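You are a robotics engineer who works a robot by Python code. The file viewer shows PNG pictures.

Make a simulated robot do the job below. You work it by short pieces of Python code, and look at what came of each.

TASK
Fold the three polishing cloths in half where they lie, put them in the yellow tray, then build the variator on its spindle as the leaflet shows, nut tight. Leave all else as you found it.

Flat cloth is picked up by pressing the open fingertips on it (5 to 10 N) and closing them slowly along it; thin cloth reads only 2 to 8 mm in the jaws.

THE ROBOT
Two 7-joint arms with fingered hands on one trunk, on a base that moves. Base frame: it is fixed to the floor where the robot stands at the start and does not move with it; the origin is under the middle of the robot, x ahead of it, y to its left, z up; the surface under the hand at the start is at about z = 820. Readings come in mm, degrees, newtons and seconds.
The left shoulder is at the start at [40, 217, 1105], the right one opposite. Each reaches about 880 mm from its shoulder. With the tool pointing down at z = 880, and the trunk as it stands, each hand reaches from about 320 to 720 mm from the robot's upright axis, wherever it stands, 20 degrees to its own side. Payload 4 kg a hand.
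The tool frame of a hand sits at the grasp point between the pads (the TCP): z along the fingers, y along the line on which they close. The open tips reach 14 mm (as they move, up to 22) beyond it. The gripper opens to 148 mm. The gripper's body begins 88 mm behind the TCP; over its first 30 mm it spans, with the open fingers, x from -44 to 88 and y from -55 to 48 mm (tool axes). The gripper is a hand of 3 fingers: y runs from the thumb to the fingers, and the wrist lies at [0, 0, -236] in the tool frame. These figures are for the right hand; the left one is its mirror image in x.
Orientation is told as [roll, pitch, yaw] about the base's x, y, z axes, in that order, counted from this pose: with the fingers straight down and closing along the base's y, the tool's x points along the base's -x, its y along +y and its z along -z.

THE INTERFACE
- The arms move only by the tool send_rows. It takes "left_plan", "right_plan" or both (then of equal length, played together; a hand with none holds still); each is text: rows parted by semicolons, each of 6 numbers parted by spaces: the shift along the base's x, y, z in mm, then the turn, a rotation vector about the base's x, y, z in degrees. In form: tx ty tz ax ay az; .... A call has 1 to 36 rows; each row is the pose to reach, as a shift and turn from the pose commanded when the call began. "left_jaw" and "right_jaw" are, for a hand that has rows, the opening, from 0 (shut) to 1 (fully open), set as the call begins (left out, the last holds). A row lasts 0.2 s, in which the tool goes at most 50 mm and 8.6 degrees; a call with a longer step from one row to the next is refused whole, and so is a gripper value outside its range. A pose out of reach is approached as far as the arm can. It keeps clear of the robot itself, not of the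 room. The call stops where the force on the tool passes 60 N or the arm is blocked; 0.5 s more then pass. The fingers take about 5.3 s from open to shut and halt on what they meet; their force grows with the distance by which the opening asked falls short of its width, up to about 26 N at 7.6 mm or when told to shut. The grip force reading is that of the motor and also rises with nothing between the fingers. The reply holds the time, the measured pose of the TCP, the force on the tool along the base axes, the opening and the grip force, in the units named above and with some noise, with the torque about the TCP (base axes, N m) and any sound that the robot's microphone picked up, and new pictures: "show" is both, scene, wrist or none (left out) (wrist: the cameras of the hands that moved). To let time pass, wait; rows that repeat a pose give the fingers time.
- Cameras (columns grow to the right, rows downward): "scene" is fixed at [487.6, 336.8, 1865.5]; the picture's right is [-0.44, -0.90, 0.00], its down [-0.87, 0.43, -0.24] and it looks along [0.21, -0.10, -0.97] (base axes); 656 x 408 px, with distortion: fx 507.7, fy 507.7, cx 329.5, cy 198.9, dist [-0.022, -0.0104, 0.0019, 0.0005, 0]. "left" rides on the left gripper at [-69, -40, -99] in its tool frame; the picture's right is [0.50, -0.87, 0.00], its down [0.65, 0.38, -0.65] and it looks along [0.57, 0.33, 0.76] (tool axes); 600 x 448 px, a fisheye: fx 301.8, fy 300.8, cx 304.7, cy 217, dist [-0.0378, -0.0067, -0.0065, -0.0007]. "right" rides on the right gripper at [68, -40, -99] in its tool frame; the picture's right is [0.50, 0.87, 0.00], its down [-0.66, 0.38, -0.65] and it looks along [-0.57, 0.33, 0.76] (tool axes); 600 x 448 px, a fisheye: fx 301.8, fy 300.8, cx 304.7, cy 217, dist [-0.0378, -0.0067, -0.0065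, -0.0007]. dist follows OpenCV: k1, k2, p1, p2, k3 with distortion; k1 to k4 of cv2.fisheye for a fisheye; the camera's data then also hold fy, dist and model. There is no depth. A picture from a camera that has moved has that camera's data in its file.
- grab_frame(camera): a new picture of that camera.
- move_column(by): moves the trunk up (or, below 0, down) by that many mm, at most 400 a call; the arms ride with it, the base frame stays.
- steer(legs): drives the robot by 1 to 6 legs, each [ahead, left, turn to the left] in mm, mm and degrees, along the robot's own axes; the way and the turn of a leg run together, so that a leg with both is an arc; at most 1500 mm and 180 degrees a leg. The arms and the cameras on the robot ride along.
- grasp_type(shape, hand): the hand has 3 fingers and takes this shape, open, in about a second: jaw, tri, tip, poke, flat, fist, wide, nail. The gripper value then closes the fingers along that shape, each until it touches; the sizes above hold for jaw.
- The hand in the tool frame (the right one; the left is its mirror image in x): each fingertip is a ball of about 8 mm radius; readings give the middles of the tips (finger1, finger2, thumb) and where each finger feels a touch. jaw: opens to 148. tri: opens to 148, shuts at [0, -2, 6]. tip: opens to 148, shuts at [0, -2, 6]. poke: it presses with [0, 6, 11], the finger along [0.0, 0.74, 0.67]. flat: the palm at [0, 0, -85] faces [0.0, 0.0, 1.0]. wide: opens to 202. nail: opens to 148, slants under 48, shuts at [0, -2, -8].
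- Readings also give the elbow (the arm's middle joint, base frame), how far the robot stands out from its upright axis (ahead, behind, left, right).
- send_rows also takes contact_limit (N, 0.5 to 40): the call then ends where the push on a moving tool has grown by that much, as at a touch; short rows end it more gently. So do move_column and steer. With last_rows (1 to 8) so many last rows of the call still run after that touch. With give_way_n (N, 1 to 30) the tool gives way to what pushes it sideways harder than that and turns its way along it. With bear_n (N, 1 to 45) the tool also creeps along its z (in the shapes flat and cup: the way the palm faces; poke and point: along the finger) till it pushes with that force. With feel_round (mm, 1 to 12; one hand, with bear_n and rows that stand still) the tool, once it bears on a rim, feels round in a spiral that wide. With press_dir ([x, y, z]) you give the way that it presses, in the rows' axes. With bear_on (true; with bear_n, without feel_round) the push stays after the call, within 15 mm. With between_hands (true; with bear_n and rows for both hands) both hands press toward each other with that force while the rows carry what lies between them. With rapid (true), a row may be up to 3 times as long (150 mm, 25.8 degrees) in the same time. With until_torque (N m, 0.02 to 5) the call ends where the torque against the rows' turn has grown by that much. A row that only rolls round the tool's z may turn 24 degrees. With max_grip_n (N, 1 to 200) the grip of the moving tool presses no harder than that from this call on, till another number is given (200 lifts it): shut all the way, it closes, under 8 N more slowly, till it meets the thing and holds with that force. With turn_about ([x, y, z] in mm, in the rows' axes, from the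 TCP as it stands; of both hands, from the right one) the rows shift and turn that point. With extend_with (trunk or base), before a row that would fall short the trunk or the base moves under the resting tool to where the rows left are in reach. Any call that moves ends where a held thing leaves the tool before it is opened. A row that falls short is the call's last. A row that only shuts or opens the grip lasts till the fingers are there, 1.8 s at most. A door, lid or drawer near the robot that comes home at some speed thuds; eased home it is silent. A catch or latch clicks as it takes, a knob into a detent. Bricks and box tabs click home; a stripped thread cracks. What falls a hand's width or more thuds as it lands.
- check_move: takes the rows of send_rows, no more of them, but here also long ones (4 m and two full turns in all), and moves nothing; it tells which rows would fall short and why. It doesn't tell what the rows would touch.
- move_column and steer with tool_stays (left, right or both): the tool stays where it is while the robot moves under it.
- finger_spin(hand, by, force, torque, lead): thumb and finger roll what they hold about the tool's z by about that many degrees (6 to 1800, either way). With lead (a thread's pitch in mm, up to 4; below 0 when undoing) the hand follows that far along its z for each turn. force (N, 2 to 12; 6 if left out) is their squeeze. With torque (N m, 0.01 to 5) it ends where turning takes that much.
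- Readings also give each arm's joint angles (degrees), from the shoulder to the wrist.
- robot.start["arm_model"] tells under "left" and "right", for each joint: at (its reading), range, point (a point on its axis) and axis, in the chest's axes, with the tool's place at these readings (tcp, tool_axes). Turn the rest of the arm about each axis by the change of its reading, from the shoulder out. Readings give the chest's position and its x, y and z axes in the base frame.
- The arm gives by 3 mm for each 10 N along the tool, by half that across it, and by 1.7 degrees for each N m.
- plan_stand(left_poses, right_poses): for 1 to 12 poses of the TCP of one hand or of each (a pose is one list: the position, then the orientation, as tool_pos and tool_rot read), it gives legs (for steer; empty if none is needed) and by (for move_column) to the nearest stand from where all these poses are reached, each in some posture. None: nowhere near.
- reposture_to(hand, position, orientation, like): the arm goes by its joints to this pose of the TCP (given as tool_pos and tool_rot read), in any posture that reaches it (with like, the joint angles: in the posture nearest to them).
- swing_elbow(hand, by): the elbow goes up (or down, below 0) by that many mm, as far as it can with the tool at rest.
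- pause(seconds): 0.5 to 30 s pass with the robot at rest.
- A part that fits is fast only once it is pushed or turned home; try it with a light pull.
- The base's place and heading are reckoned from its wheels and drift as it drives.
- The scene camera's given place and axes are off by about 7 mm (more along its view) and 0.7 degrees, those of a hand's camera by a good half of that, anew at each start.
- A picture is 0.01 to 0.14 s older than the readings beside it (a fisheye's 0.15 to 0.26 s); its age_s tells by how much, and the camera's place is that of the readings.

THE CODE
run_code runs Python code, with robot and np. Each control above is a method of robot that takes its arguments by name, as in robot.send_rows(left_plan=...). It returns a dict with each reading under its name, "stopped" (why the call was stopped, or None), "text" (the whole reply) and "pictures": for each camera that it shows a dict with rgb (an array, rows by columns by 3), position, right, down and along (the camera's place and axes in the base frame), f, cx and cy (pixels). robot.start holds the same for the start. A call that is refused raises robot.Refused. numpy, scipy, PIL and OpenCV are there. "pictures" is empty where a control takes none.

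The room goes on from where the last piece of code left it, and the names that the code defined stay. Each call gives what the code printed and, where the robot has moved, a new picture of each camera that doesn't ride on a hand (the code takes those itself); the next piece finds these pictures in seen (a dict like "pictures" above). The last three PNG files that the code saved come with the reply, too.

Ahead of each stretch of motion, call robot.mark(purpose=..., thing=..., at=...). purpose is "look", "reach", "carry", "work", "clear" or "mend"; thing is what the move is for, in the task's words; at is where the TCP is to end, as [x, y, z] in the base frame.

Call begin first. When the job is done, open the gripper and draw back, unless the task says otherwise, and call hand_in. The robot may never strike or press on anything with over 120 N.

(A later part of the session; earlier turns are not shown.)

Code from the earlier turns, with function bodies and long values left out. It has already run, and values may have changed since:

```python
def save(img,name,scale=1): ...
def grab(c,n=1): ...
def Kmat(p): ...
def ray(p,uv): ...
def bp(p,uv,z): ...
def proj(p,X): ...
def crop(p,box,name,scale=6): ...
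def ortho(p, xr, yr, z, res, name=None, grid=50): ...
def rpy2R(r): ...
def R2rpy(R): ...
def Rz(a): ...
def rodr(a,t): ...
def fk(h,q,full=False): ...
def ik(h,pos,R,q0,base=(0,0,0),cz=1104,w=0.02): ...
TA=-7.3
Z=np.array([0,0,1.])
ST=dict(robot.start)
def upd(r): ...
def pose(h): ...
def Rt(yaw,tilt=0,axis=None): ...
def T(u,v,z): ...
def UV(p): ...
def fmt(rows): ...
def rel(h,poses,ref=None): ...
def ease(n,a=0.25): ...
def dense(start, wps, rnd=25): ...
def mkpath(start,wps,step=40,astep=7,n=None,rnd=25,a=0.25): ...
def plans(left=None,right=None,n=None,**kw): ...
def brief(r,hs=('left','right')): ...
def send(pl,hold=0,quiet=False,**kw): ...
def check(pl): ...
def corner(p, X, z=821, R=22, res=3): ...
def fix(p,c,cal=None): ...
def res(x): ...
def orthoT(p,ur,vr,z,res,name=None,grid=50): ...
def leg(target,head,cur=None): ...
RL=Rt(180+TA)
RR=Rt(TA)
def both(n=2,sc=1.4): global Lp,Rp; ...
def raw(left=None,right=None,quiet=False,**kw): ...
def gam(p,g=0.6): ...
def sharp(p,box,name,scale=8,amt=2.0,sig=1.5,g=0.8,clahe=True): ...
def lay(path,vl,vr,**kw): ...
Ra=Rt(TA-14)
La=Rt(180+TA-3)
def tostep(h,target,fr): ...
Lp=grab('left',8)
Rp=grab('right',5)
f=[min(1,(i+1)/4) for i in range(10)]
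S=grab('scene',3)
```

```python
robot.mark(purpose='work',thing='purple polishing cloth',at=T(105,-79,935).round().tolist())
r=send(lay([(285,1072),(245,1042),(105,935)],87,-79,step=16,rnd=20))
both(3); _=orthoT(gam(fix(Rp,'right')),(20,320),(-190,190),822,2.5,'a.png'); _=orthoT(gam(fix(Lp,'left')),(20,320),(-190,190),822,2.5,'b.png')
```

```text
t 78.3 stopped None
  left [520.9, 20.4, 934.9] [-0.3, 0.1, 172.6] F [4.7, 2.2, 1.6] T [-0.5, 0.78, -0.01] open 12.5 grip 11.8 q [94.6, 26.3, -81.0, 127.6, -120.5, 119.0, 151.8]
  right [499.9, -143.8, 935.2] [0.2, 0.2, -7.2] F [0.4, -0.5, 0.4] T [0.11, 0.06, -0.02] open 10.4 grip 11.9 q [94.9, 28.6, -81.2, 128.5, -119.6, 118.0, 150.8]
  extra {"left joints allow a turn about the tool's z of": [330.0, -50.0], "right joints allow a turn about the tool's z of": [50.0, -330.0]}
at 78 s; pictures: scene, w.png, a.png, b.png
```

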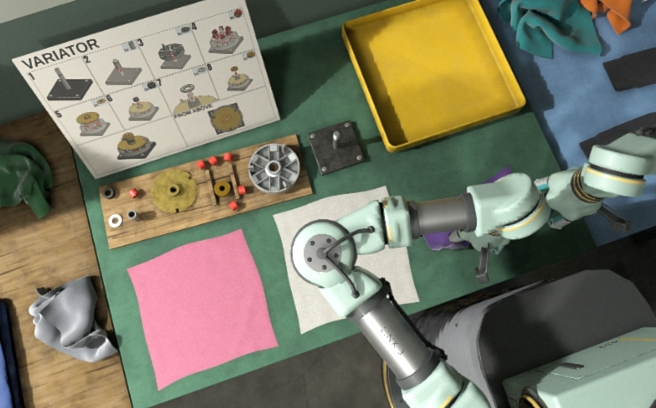

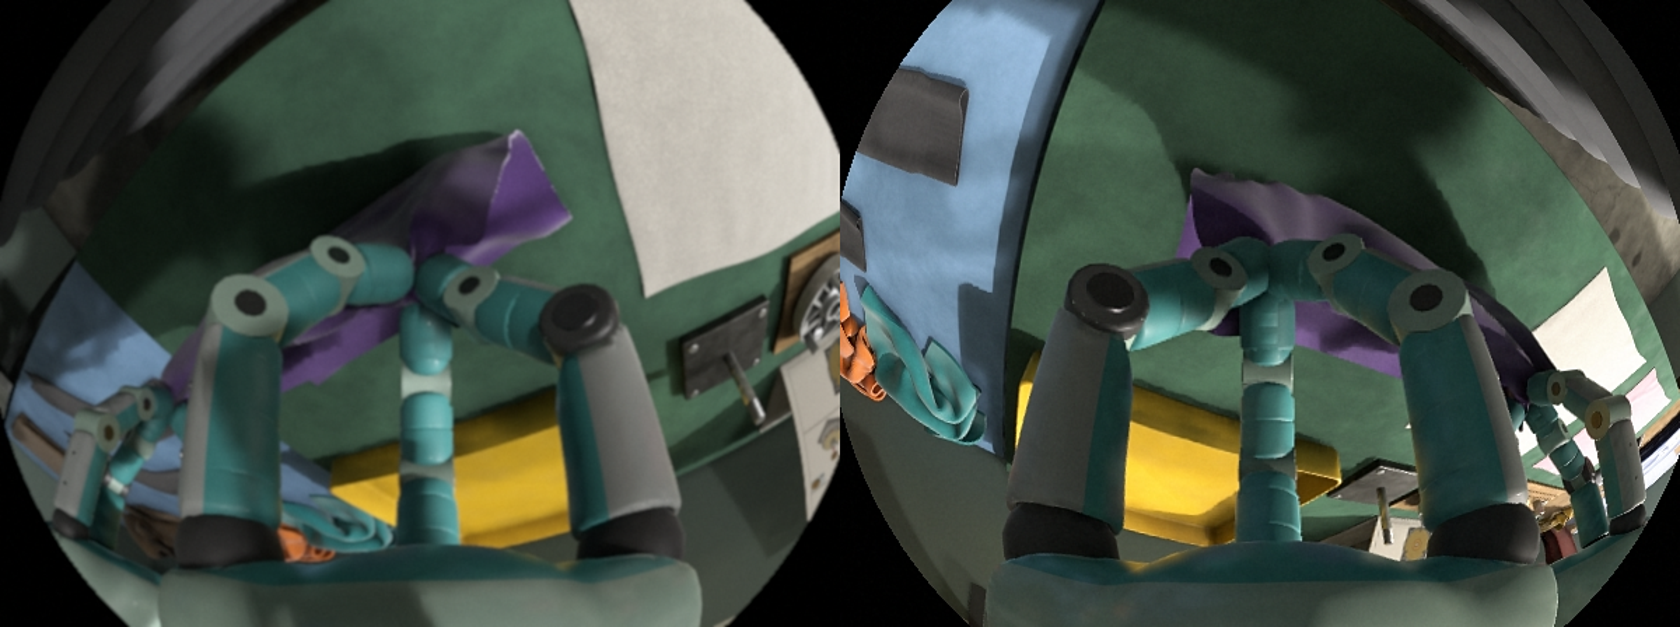

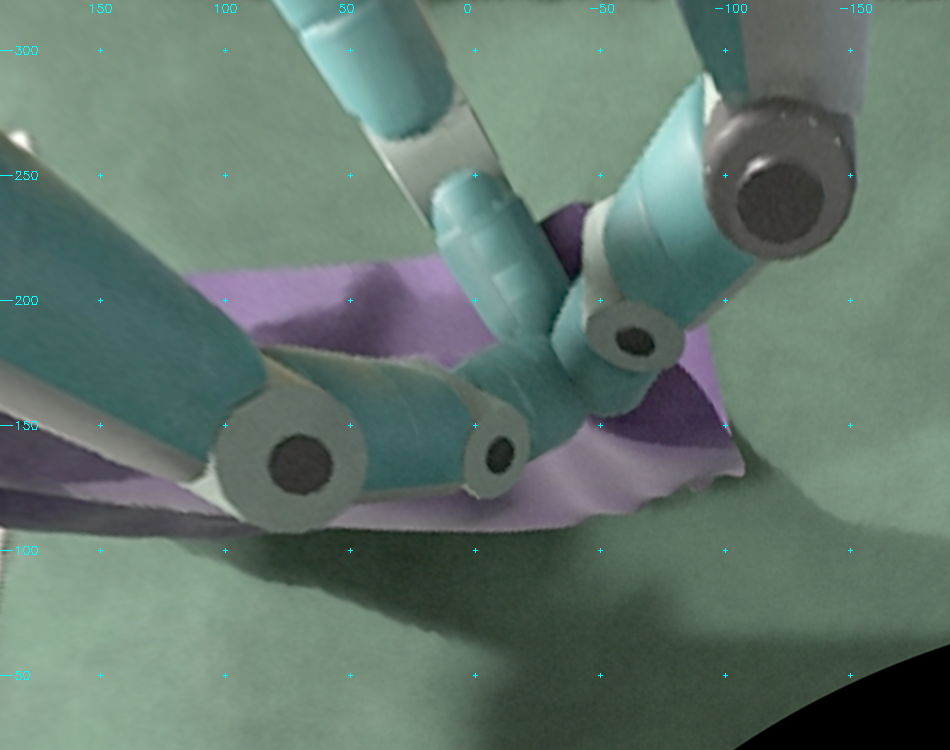

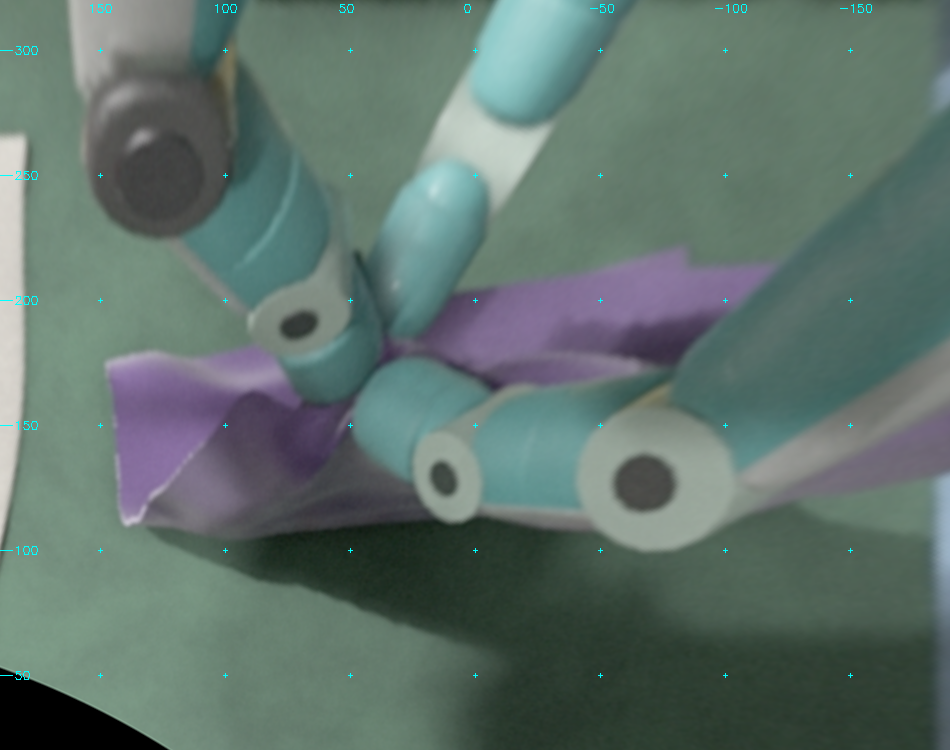

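```python
Lp=grab('left',12); S=grab('scene',8)
sharp(Lp,(280,70,440,210),'a.png',7,amt=2,sig=2,g=0.7); sharp(S,(400,150,540,280),'b.png',7,amt=0.5,g=0.7)
```

```text
at 78 s; pictures: a.png, b.png
```

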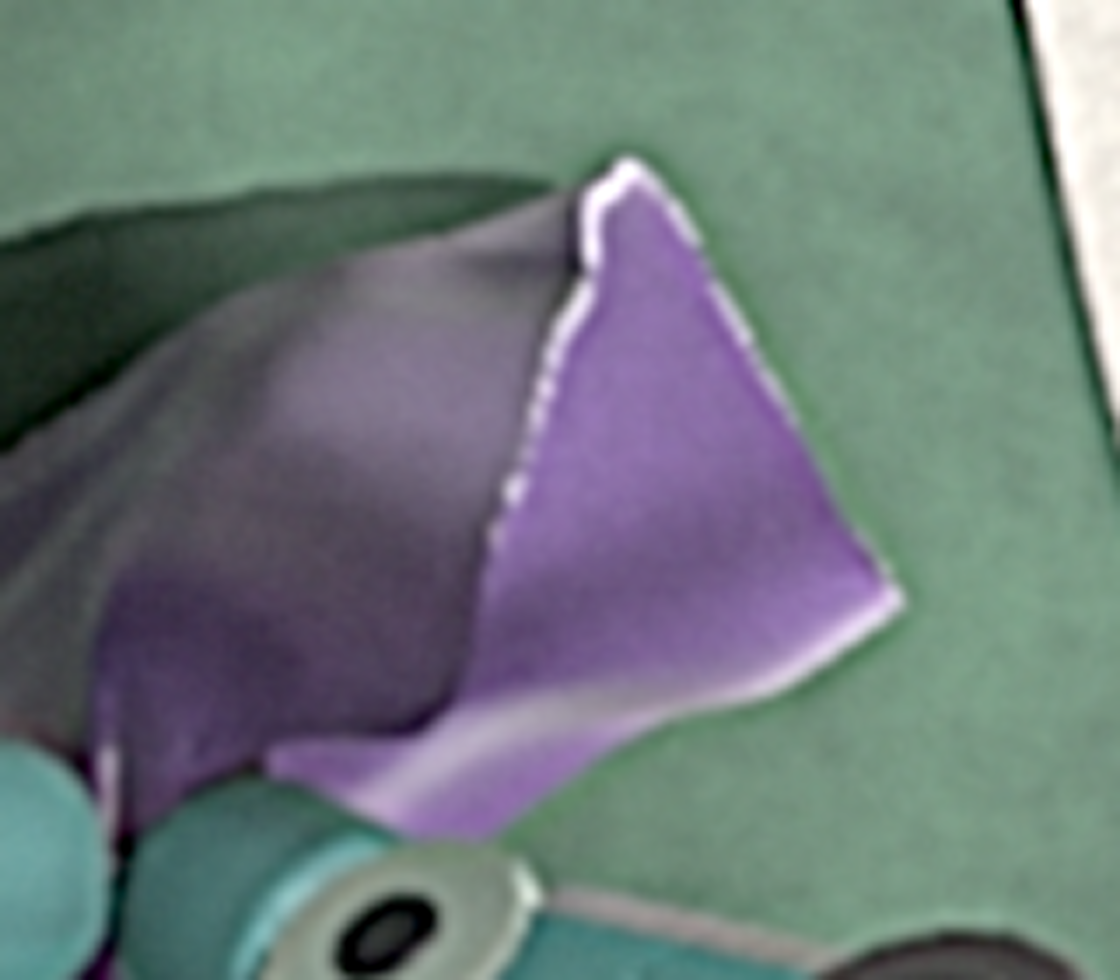

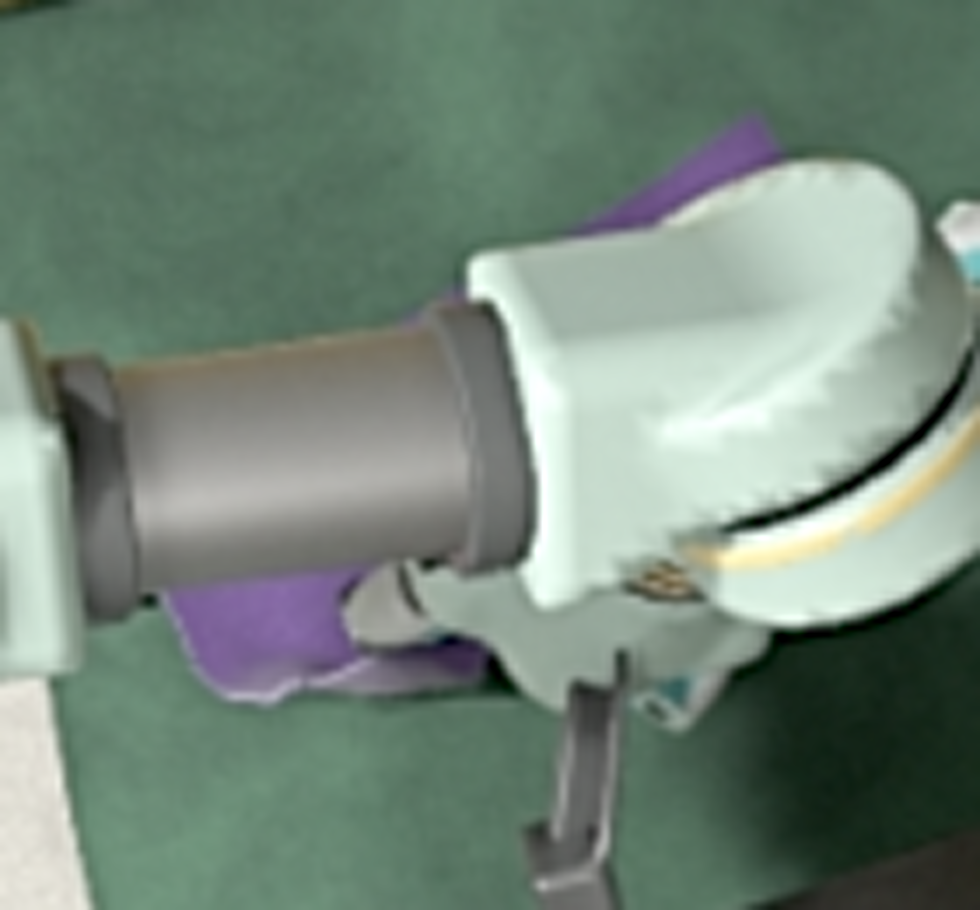

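```python
pl=lay([(62,955)],87,-79,step=10); check(pl)
robot.mark(purpose='work',thing='purple polishing cloth',at=T(62,-79,955).round().tolist())
r=send(pl)
both(3); sharp(Lp,(280,70,440,210),'c.png',7,amt=2,sig=2,g=0.7); _=orthoT(gam(fix(Lp,'left')),(20,320),(-190,190),822,2.5,'b.png')
```

```text
every row is in reach
left fingertips at the last pose, as now bent (base frame): [[465.0, 20.0, 952.0], [488.0, 18.0, 952.0], [478.0, 31.0, 951.0]]
right fingertips at the last pose, as now bent (base frame): [[452.0, -135.0, 951.0], [468.0, -134.0, 951.0], [456.0, -144.0, 950.0]]
t 79.7 stopped None
  left [478.3, 26.7, 955.4] [0.2, -0.1, 173.1] F [4.3, 2.3, 2.0] T [-0.48, 0.7, -0.03] open 12.5 grip 12.1 q [95.2, 24.9, -75.4, 134.8, -116.8, 121.7, 160.2]
  right [457.2, -138.6, 954.3] [-0.5, -0.3, -7.2] F [0.2, -0.4, -0.1] T [0.1, 0.03, -0.02] open 10.4 grip 12.1 q [96.1, 26.5, -76.4, 135.8, -116.3, 121.1, 159.2]
  extra {"left joints allow a turn about the tool's z of": [340.0, -40.0], "right joints allow a turn about the tool's z of": [40.0, -340.0]}
at 80 s; pictures: scene, w.png, c.png, b.png
```

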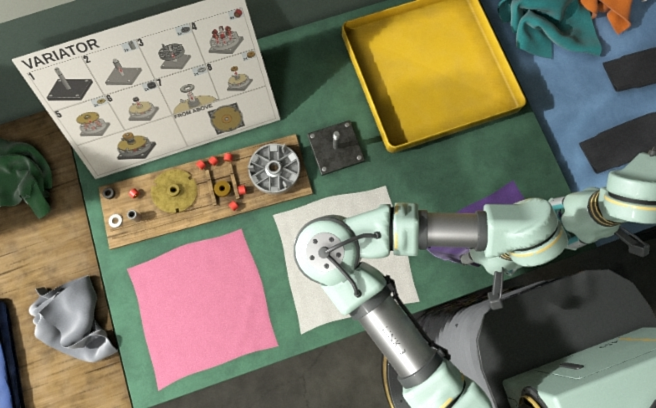

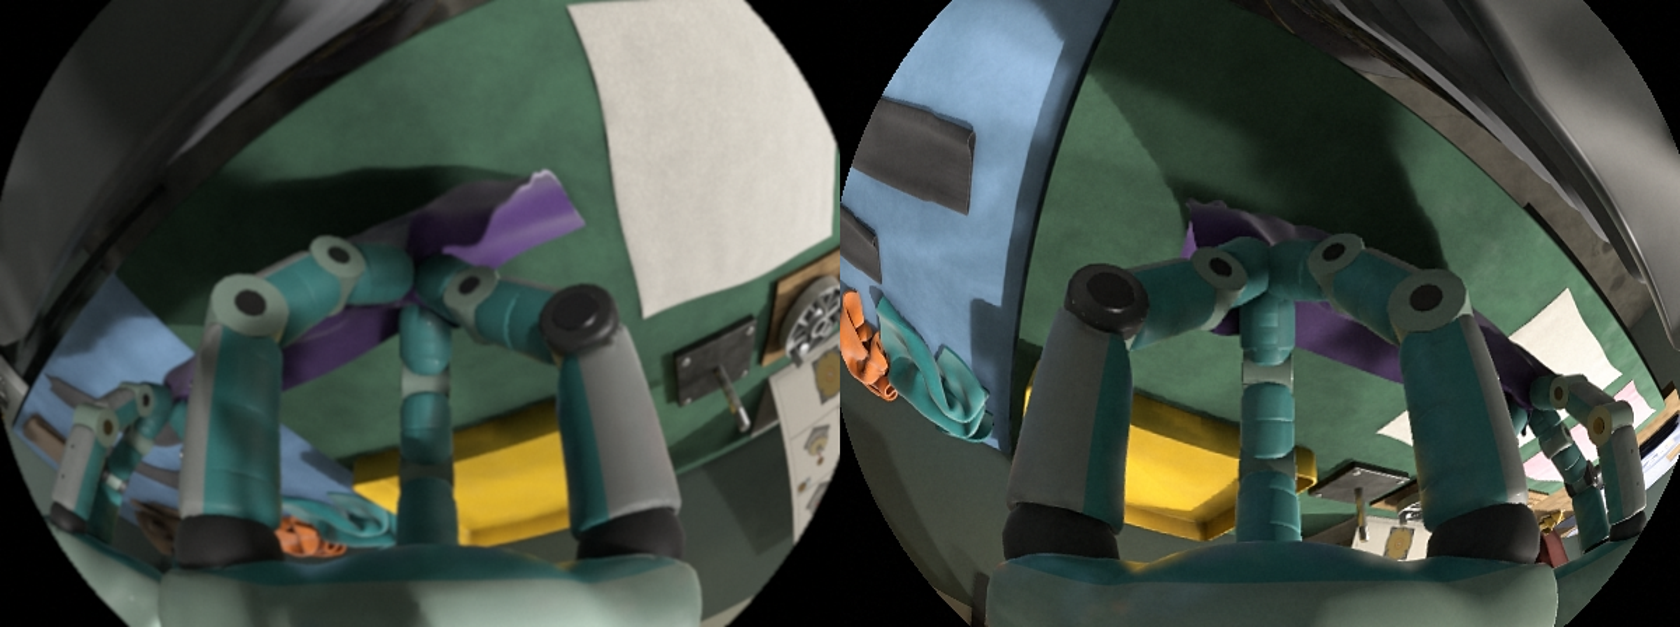

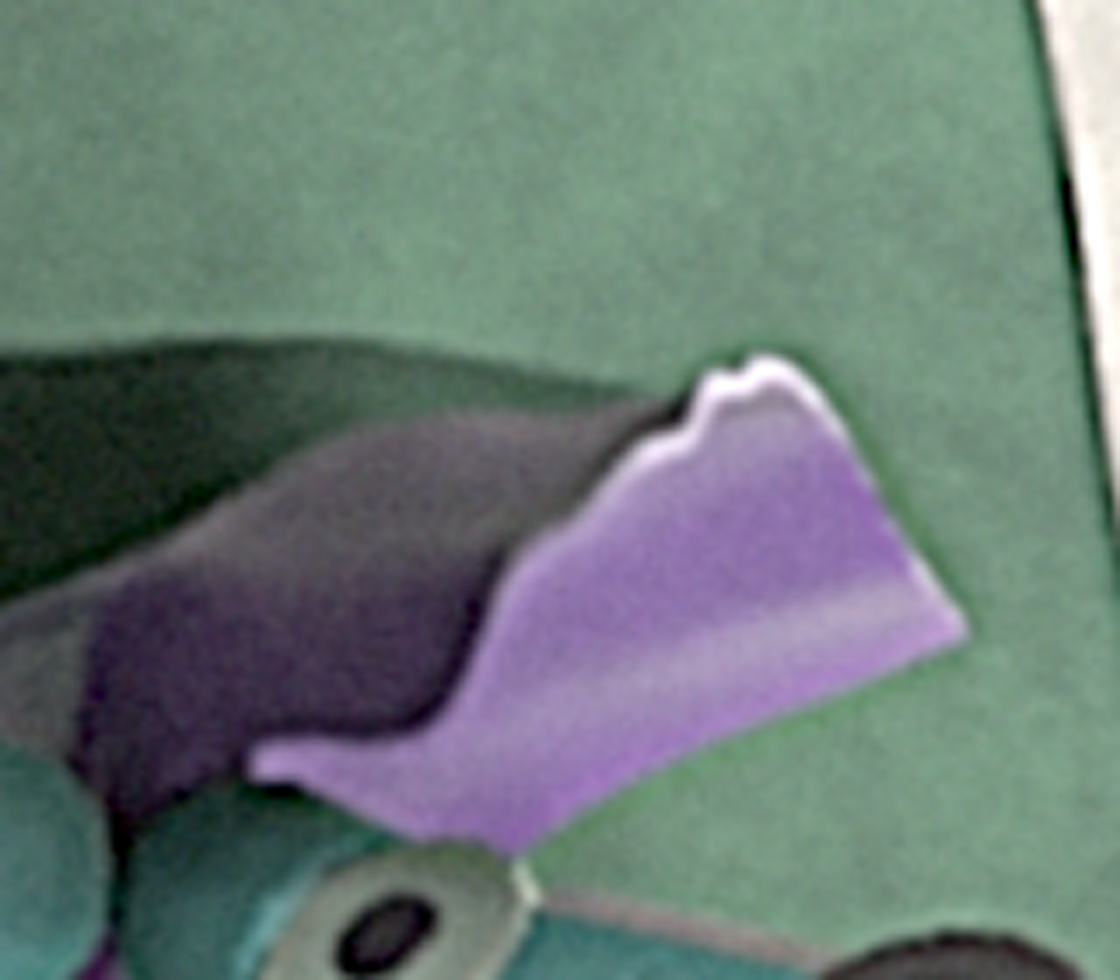

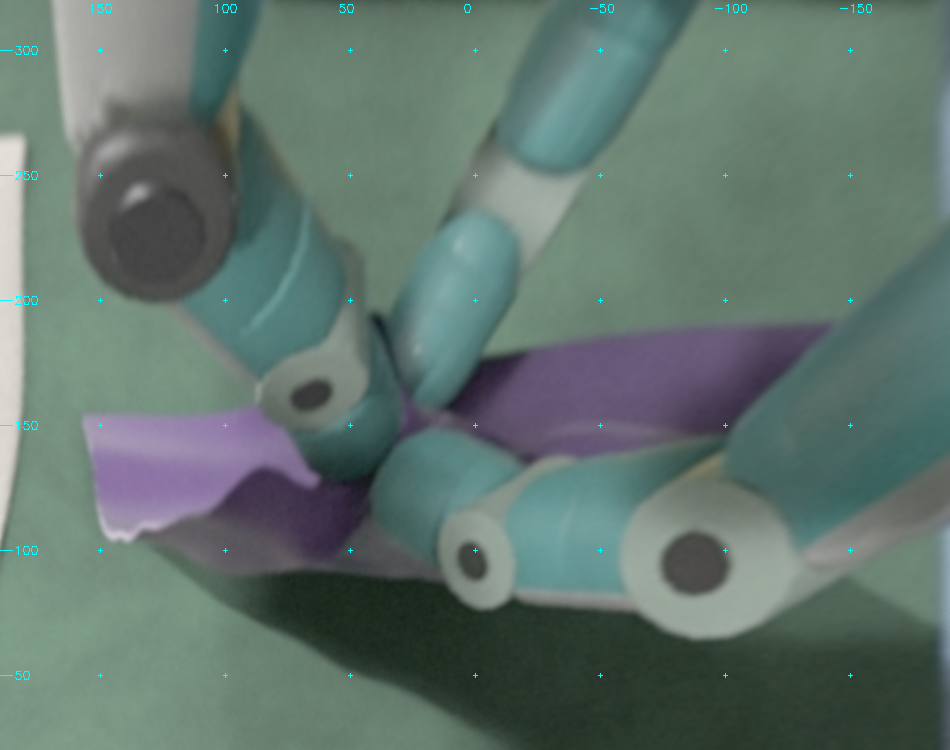

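```python
S=grab('scene',6); print(UV(bp(fix(S,'scene'),[(513,181)],821)))
def RLR(dy=0,t=0): return Rt(180+TA+dy,t),Rt(TA+dy,t)
(La,Ra),(Lb,Rb)=RLR(6,-10),RLR(7,10)
pl=plans(left=[(T(52,99,902),La),(T(92,105,893),None),(T(117,108,866),Lb),(T(113,108,846),Lb)],right=[(T(82,-64,910),Ra),(T(122,-59,898),None),(T(148,-56,866),Rb),(T(144,-56,846),Rb)],step=12,rnd=15); check(pl)
robot.mark(purpose='work',thing='purple polishing cloth',at=T(144,-56,846).round().tolist())
r=send(pl)
both(3); _=orthoT(gam(fix(Rp,'right')),(0,260),(-160,190),822,3,'a.png'); _=orthoT(gam(fix(Lp,'left')),(0,260),(-160,190),822,3,'b.png')
```

```text
[[188.16707757 -81.88042111]]
every row is in reach
left fingertips at the last pose, as now bent (base frame): [[520.0, 33.0, 841.0], [542.0, 34.0, 845.0], [532.0, 45.0, 842.0]]
right fingertips at the last pose, as now bent (base frame): [[537.0, -122.0, 842.0], [552.0, -119.0, 845.0], [542.0, -131.0, 842.0]]
Traceback (most recent call last):
  File "code43", line 7, in <module>
    r=send(pl)
  File "code6", line 67, in send
    r=upd(robot.send_rows(**args,**kw))
          ~~~~~~~~~~~~~~~^^^^^^^^^^^^^
Refused: row 8 steps farther than a row can; nothing moved
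at 80 s; pictures: scene
```

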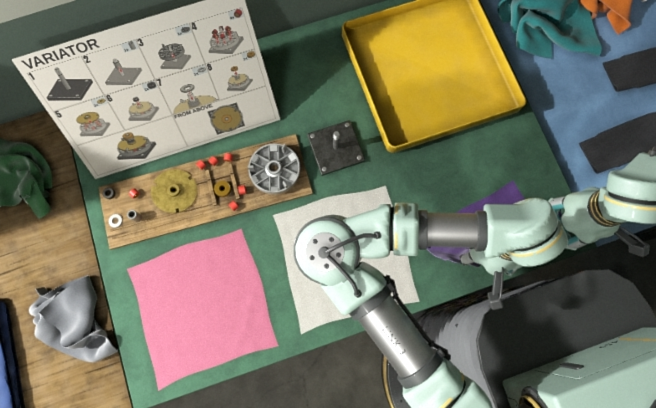

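```python
def mkpath(start,wps,step=45,astep=8,n=None,rnd=25,a=0.25):
    pts,ks,sl=dense(start,wps,rnd)
    rr=sl(ks); da=np.degrees((rr[1:]*rr[:-1].inv()).magnitude()); dp=np.linalg.norm(np.diff(pts,axis=0),axis=1)
    c=np.r_[0,np.cumsum(np.maximum(dp/step,da/astep)+1e-9)]
    need=int(np.ceil(c[-1]*np.diff(np.r_[0,ease(40,a)]).max()*40))
    n=max(need,1) if n is None else max(n,need)
    s=ease(n,a)*c[-1]
    P_=np.stack([np.interp(s,c,pts[:,j]) for j in range(3)],1); K=np.clip(np.interp(s,c,ks),0,ks[-1])
    return [(P_[i],sl(K[i]).as_matrix()) for i in range(n)]
Lm,Rm=RLR(7,1)
pl=plans(left=[(T(52,99,902),La),(T(92,105,893),Lm),(T(117,108,866),Lb),(T(113,108,846),Lb)],right=[(T(82,-64,910),Ra),(T(122,-59,898),Rm),(T(148,-56,866),Rb),(T(144,-56,846),Rb)],step=16,rnd=15)
r=send(pl)
both(3); _=orthoT(gam(fix(Rp,'right')),(0,260),(-160,190),822,3,'a.png'); _=orthoT(gam(fix(Lp,'left')),(0,260),(-160,190),822,3,'b.png')
```

```text
t 82.6 stopped None
  left [531.5, 40.8, 846.0] [1.1, 9.9, 179.4] F [4.3, 2.5, 2.7] T [-0.51, 0.75, -0.1] open 12.5 grip 11.8 q [85.5, 29.9, -90.9, 137.0, -142.7, 114.8, 165.3]
  right [541.3, -125.5, 846.4] [-0.9, -9.9, -0.5] F [-0.2, 0.1, 0.4] T [0.0, -0.07, -0.02] open 10.4 grip 11.7 q [87.8, 24.9, -92.8, 128.2, -139.5, 110.1, 151.1]
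  extra {"left joints allow a turn about the tool's z of": [360.0, -30.0], "right joints allow a turn about the tool's z of": [40.0, -360.0]}
at 83 s; pictures: scene, w.png, a.png, b.png
```

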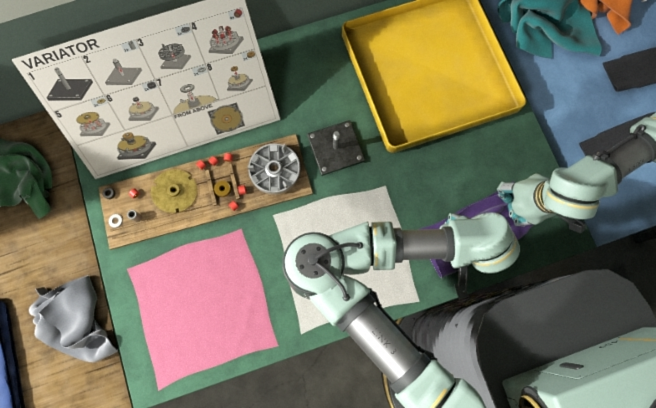

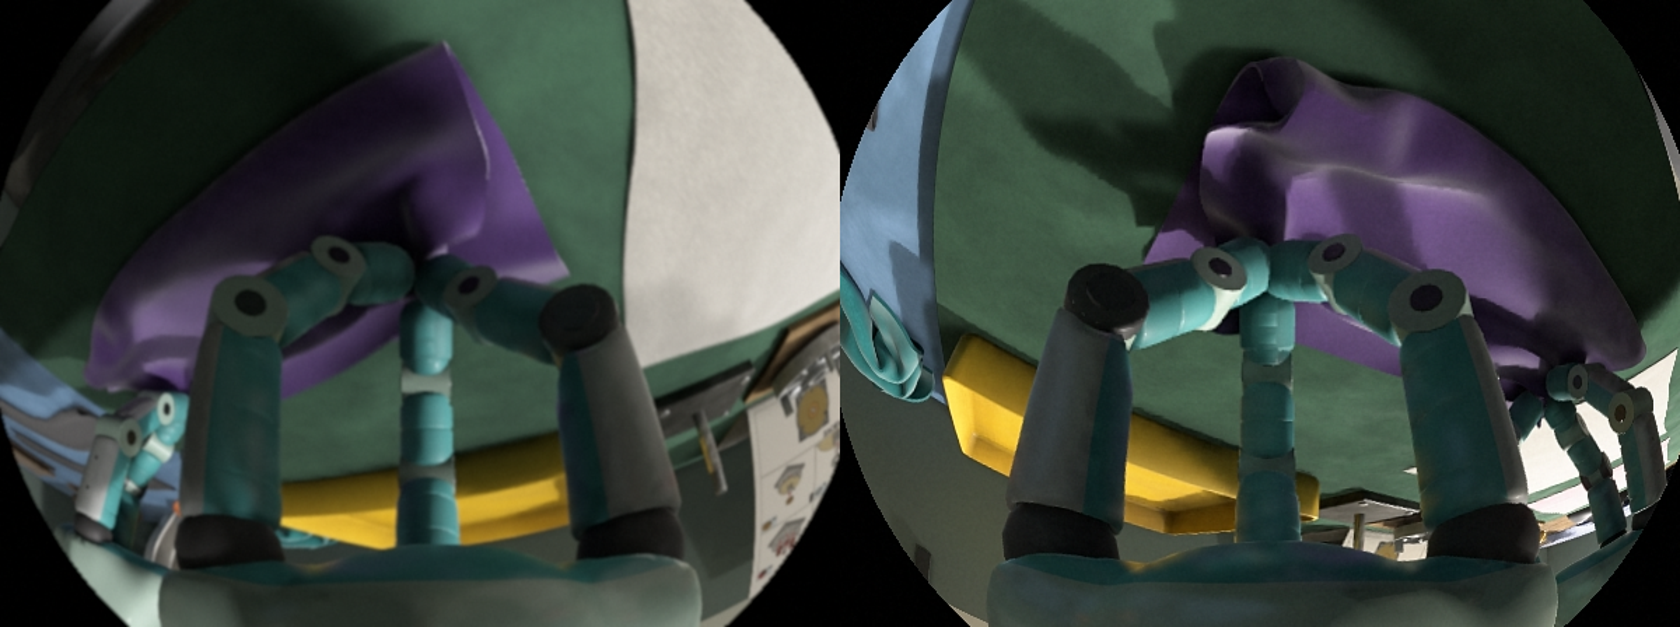

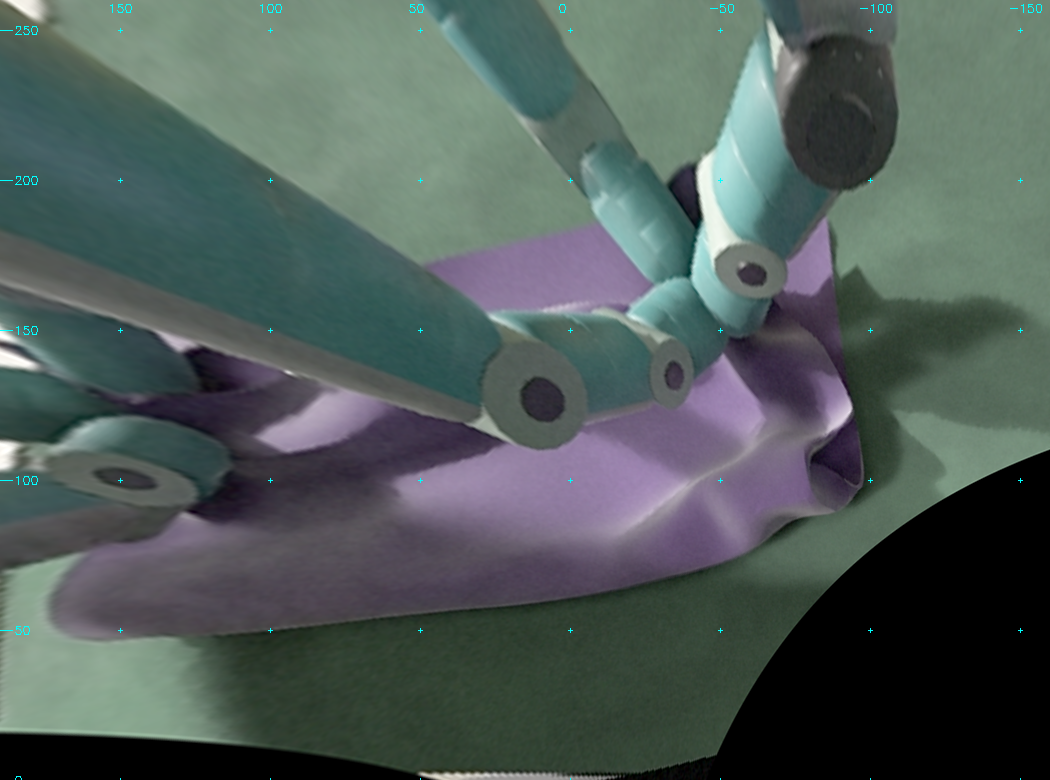

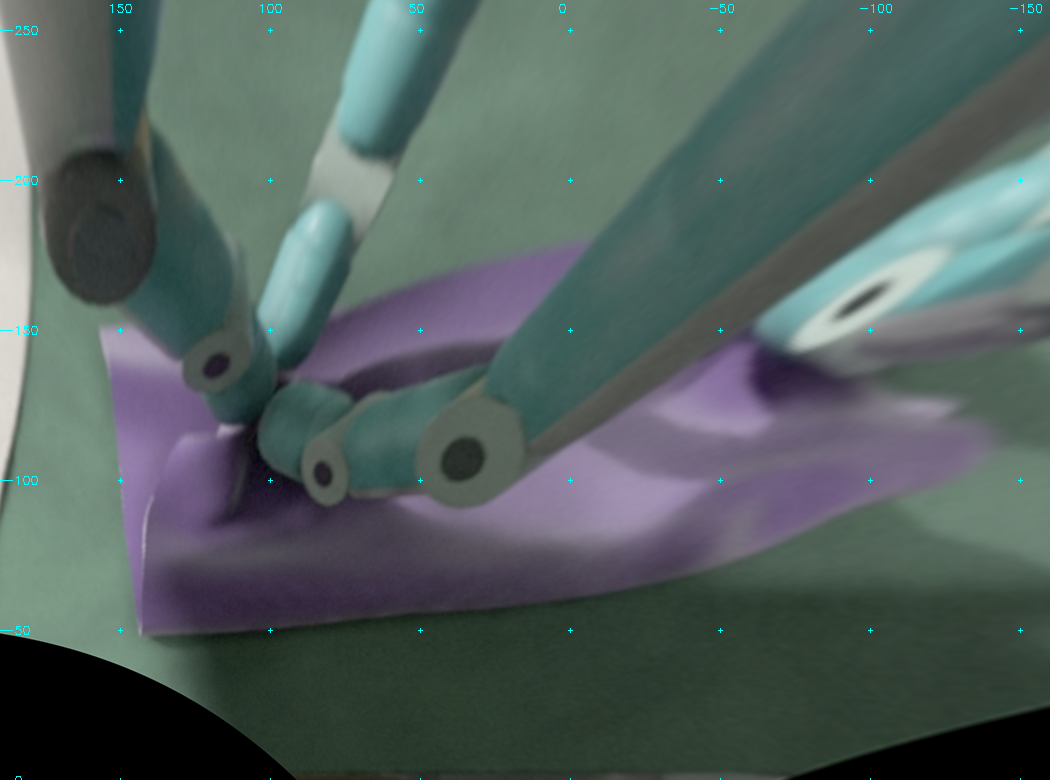

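```python
robot.mark(purpose='clear',thing='purple polishing cloth',at=T(150,-85,965).round().tolist())
def release_up(Lend,Rend,jaw=0.3,n0=4,h=30,step=35):
    pl={}
    W={'left':Lend,'right':Rend}
    st={k:pose(k) for k in W}
    wp={k:[(st[k][0]+Z*h,st[k][1])]+list(W[k]) for k in W}
    N=max(len(mkpath(st[k],wp[k],step=step,a=0.35)) for k in W)
    for k in W: pl[k]=[(st[k][0]+Z*0.5*i,st[k][1]) for i in range(n0)]+mkpath((st[k][0]+Z*0.5*n0,st[k][1]),wp[k],n=N,step=step,a=0.35)
    return send(pl,left_jaw=jaw,right_jaw=jaw)
r=release_up([(T(150,125,965),RL)],[(T(150,-85,965),RR)])
both(3); _=orthoT(gam(fix(Rp,'right')),(0,260),(-160,190),822,3,'a.png'); _=orthoT(gam(fix(Lp,'left')),(0,260),(-160,190),822,3,'b.png')
```

```text
t 85.9 stopped None
  left [570.1, 53.2, 965.3] [-0.1, 0.3, 172.9] F [4.7, 1.9, 1.8] T [-0.43, 0.78, -0.04] open 44.7 grip 0.1 q [99.4, 32.8, -82.1, 120.3, -118.1, 120.0, 138.1]
  right [543.4, -154.6, 964.9] [-0.2, 0.0, -7.3] F [0.2, -0.5, -0.4] T [0.1, 0.01, -0.02] open 44.0 grip 0.0 q [99.3, 29.1, -82.2, 118.5, -118.0, 119.7, 139.8]
  extra {"left joints allow a turn about the tool's z of": [310.0, -60.0], "right joints allow a turn about the tool's z of": [60.0, -310.0]}
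at 86 s; pictures: scene, w.png, a.png, b.png
```

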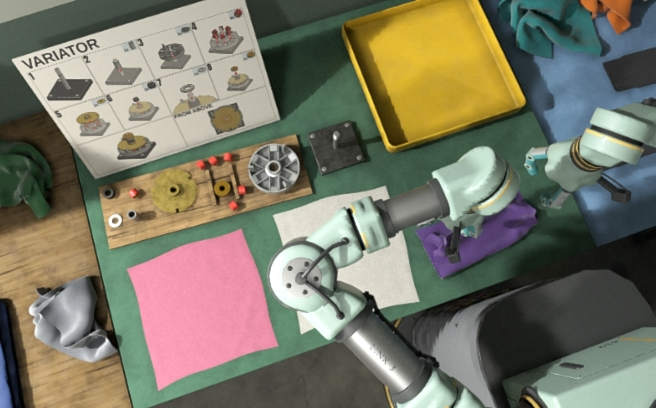

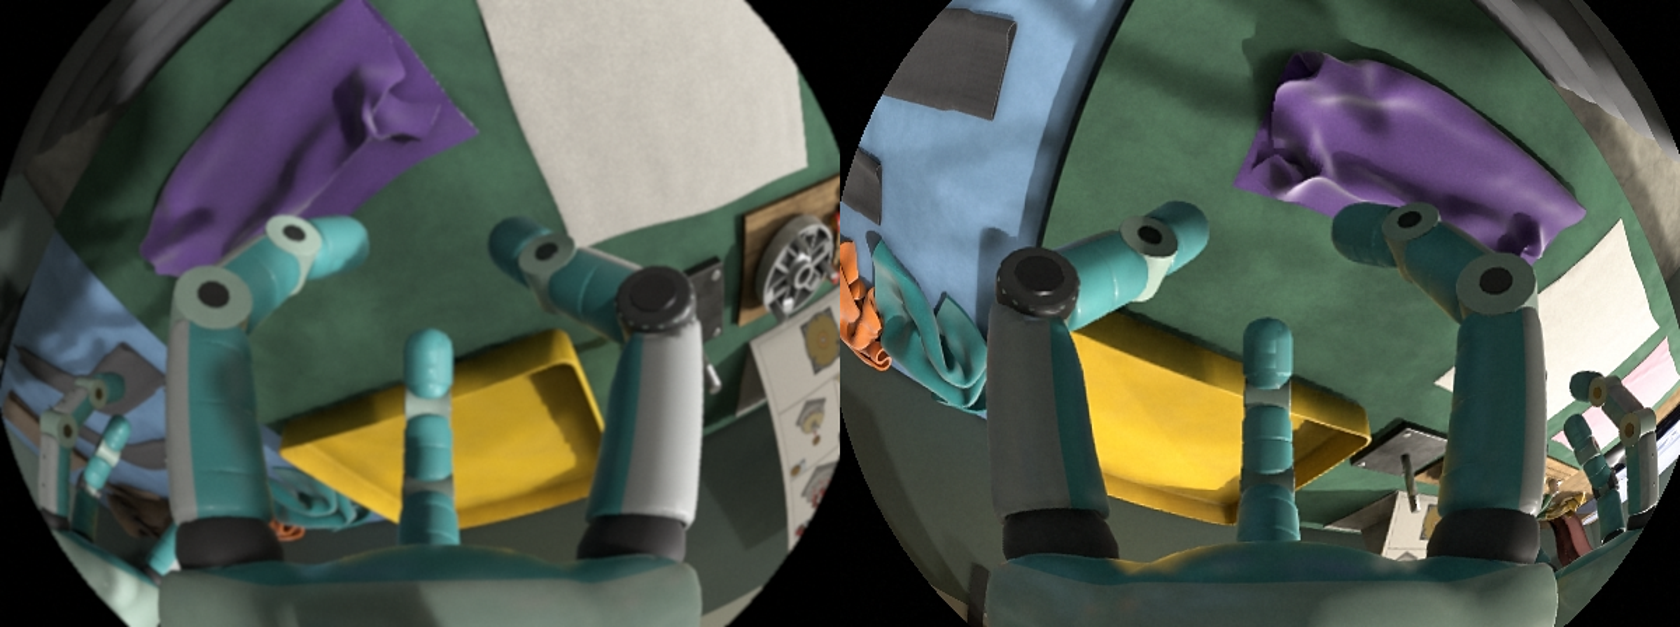

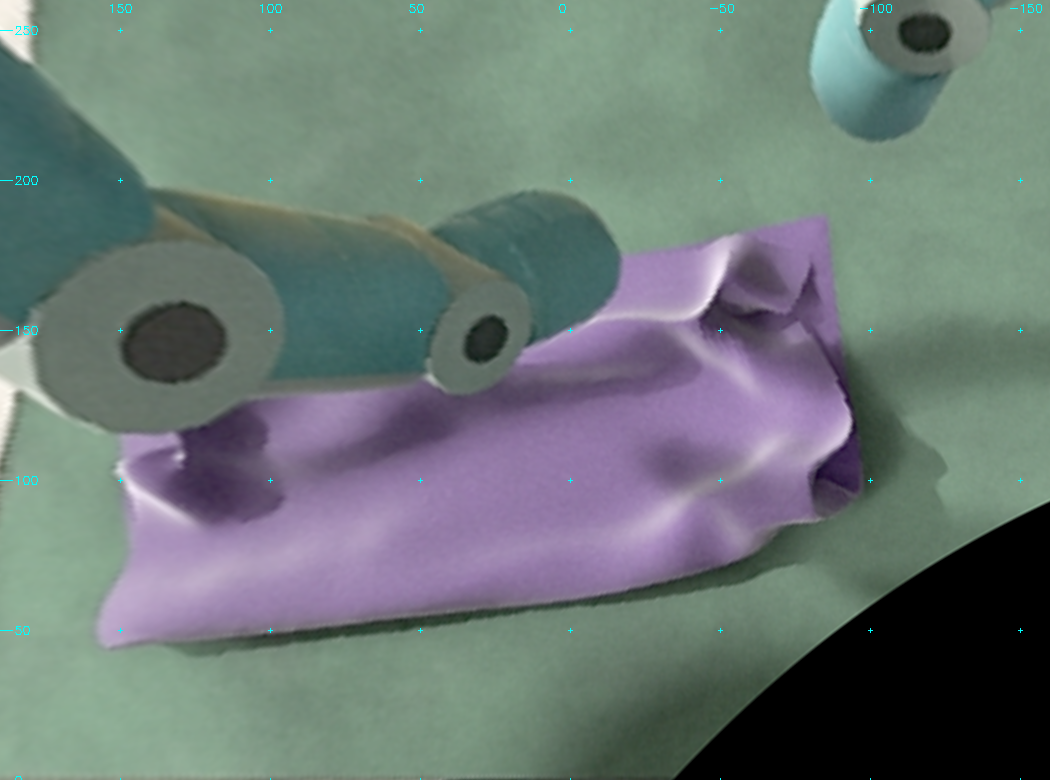

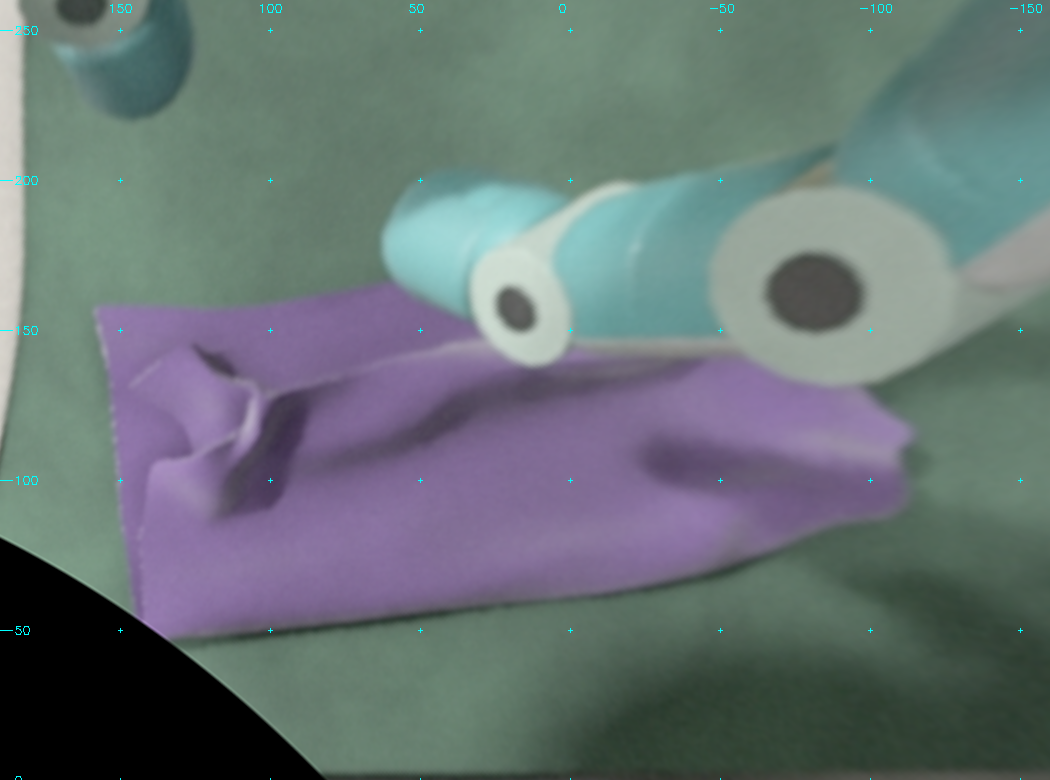

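```python
Lp=grab('left',12); Rp=grab('right',12); S=grab('scene',8)
sharp(Rp,(265,20,545,200),'a.png',5.5,amt=0.5,sig=2,g=0.6); sharp(Lp,(90,0,360,210),'b.png',5.5,amt=2,sig=2,g=0.7)
```

```text
at 86 s; pictures: a.png, b.png
```

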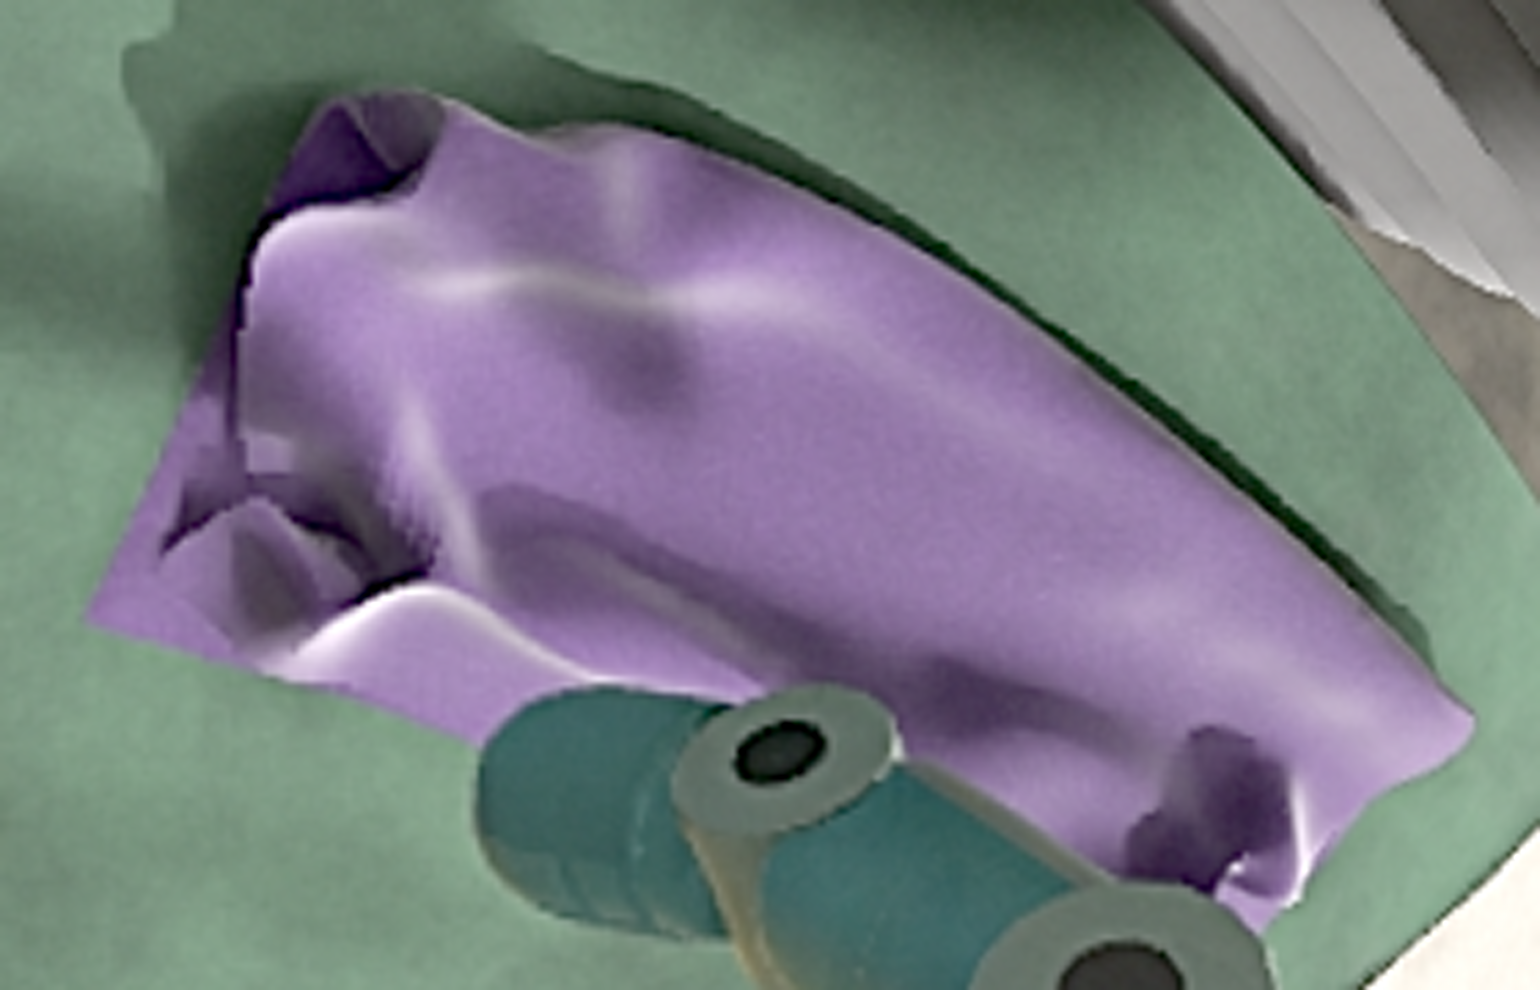

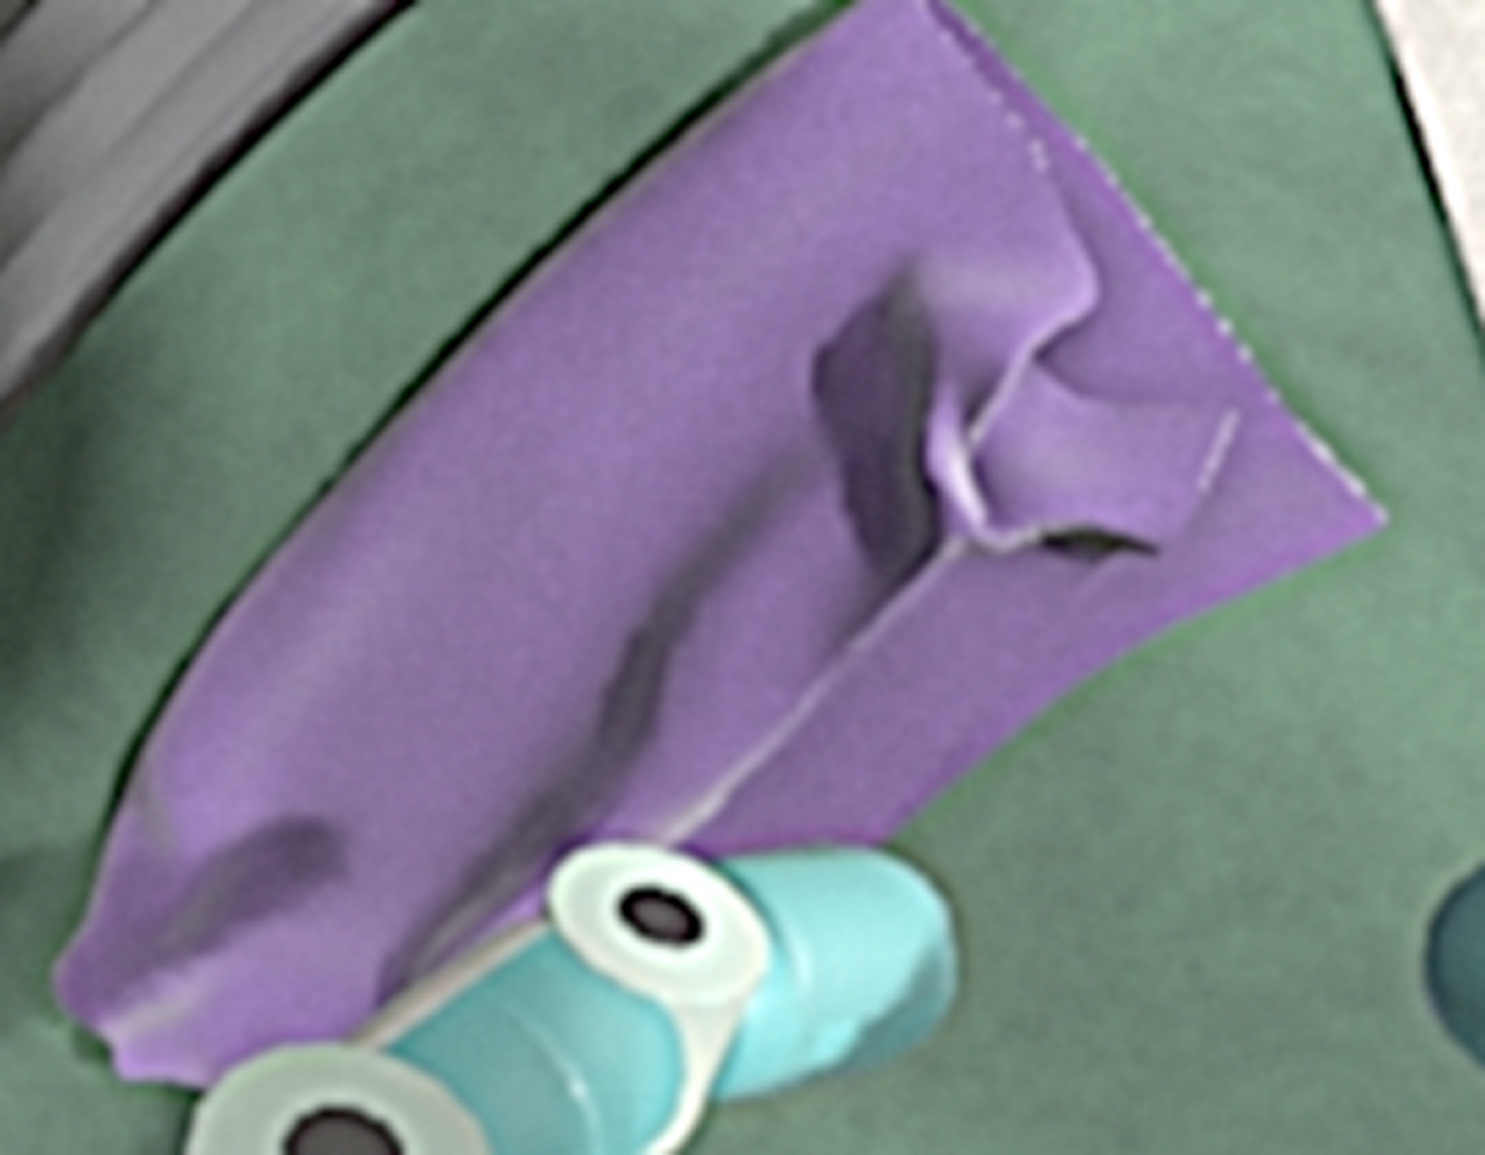

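```python
robot.mark(purpose='work',thing='purple polishing cloth',at=T(162,-59,836).round().tolist())
La,Ra=RLR(7,0)
r=send(plans(left=[(T(116,110,875),La),(T(116,110,834.5),La)],right=[(T(152,-55,875),Ra),(T(152,-55,835),Ra)],step=30,rnd=20,a=0.4),left_jaw=0.2,right_jaw=0.2)
both(3)
```

```text
t 87.9 stopped None
  left [534.3, 42.2, 835.7] [0.3, 0.1, 179.8] F [4.7, 2.4, 7.1] T [-0.57, 0.73, -0.02] open 30.4 grip 0.2 q [82.5, 31.3, -87.9, 128.5, -133.4, 112.8, 157.1]
  right [549.8, -125.9, 836.3] [0.0, 0.0, -0.5] F [0.1, -0.1, 4.6] T [0.04, -0.11, 0.01] open 29.3 grip 0.1 q [85.4, 25.0, -90.5, 117.9, -130.2, 109.1, 141.0]
  extra {"left joints allow a turn about the tool's z of": [350.0, -40.0], "right joints allow a turn about the tool's z of": [60.0, -330.0]}
at 88 s; pictures: scene, w.png
```

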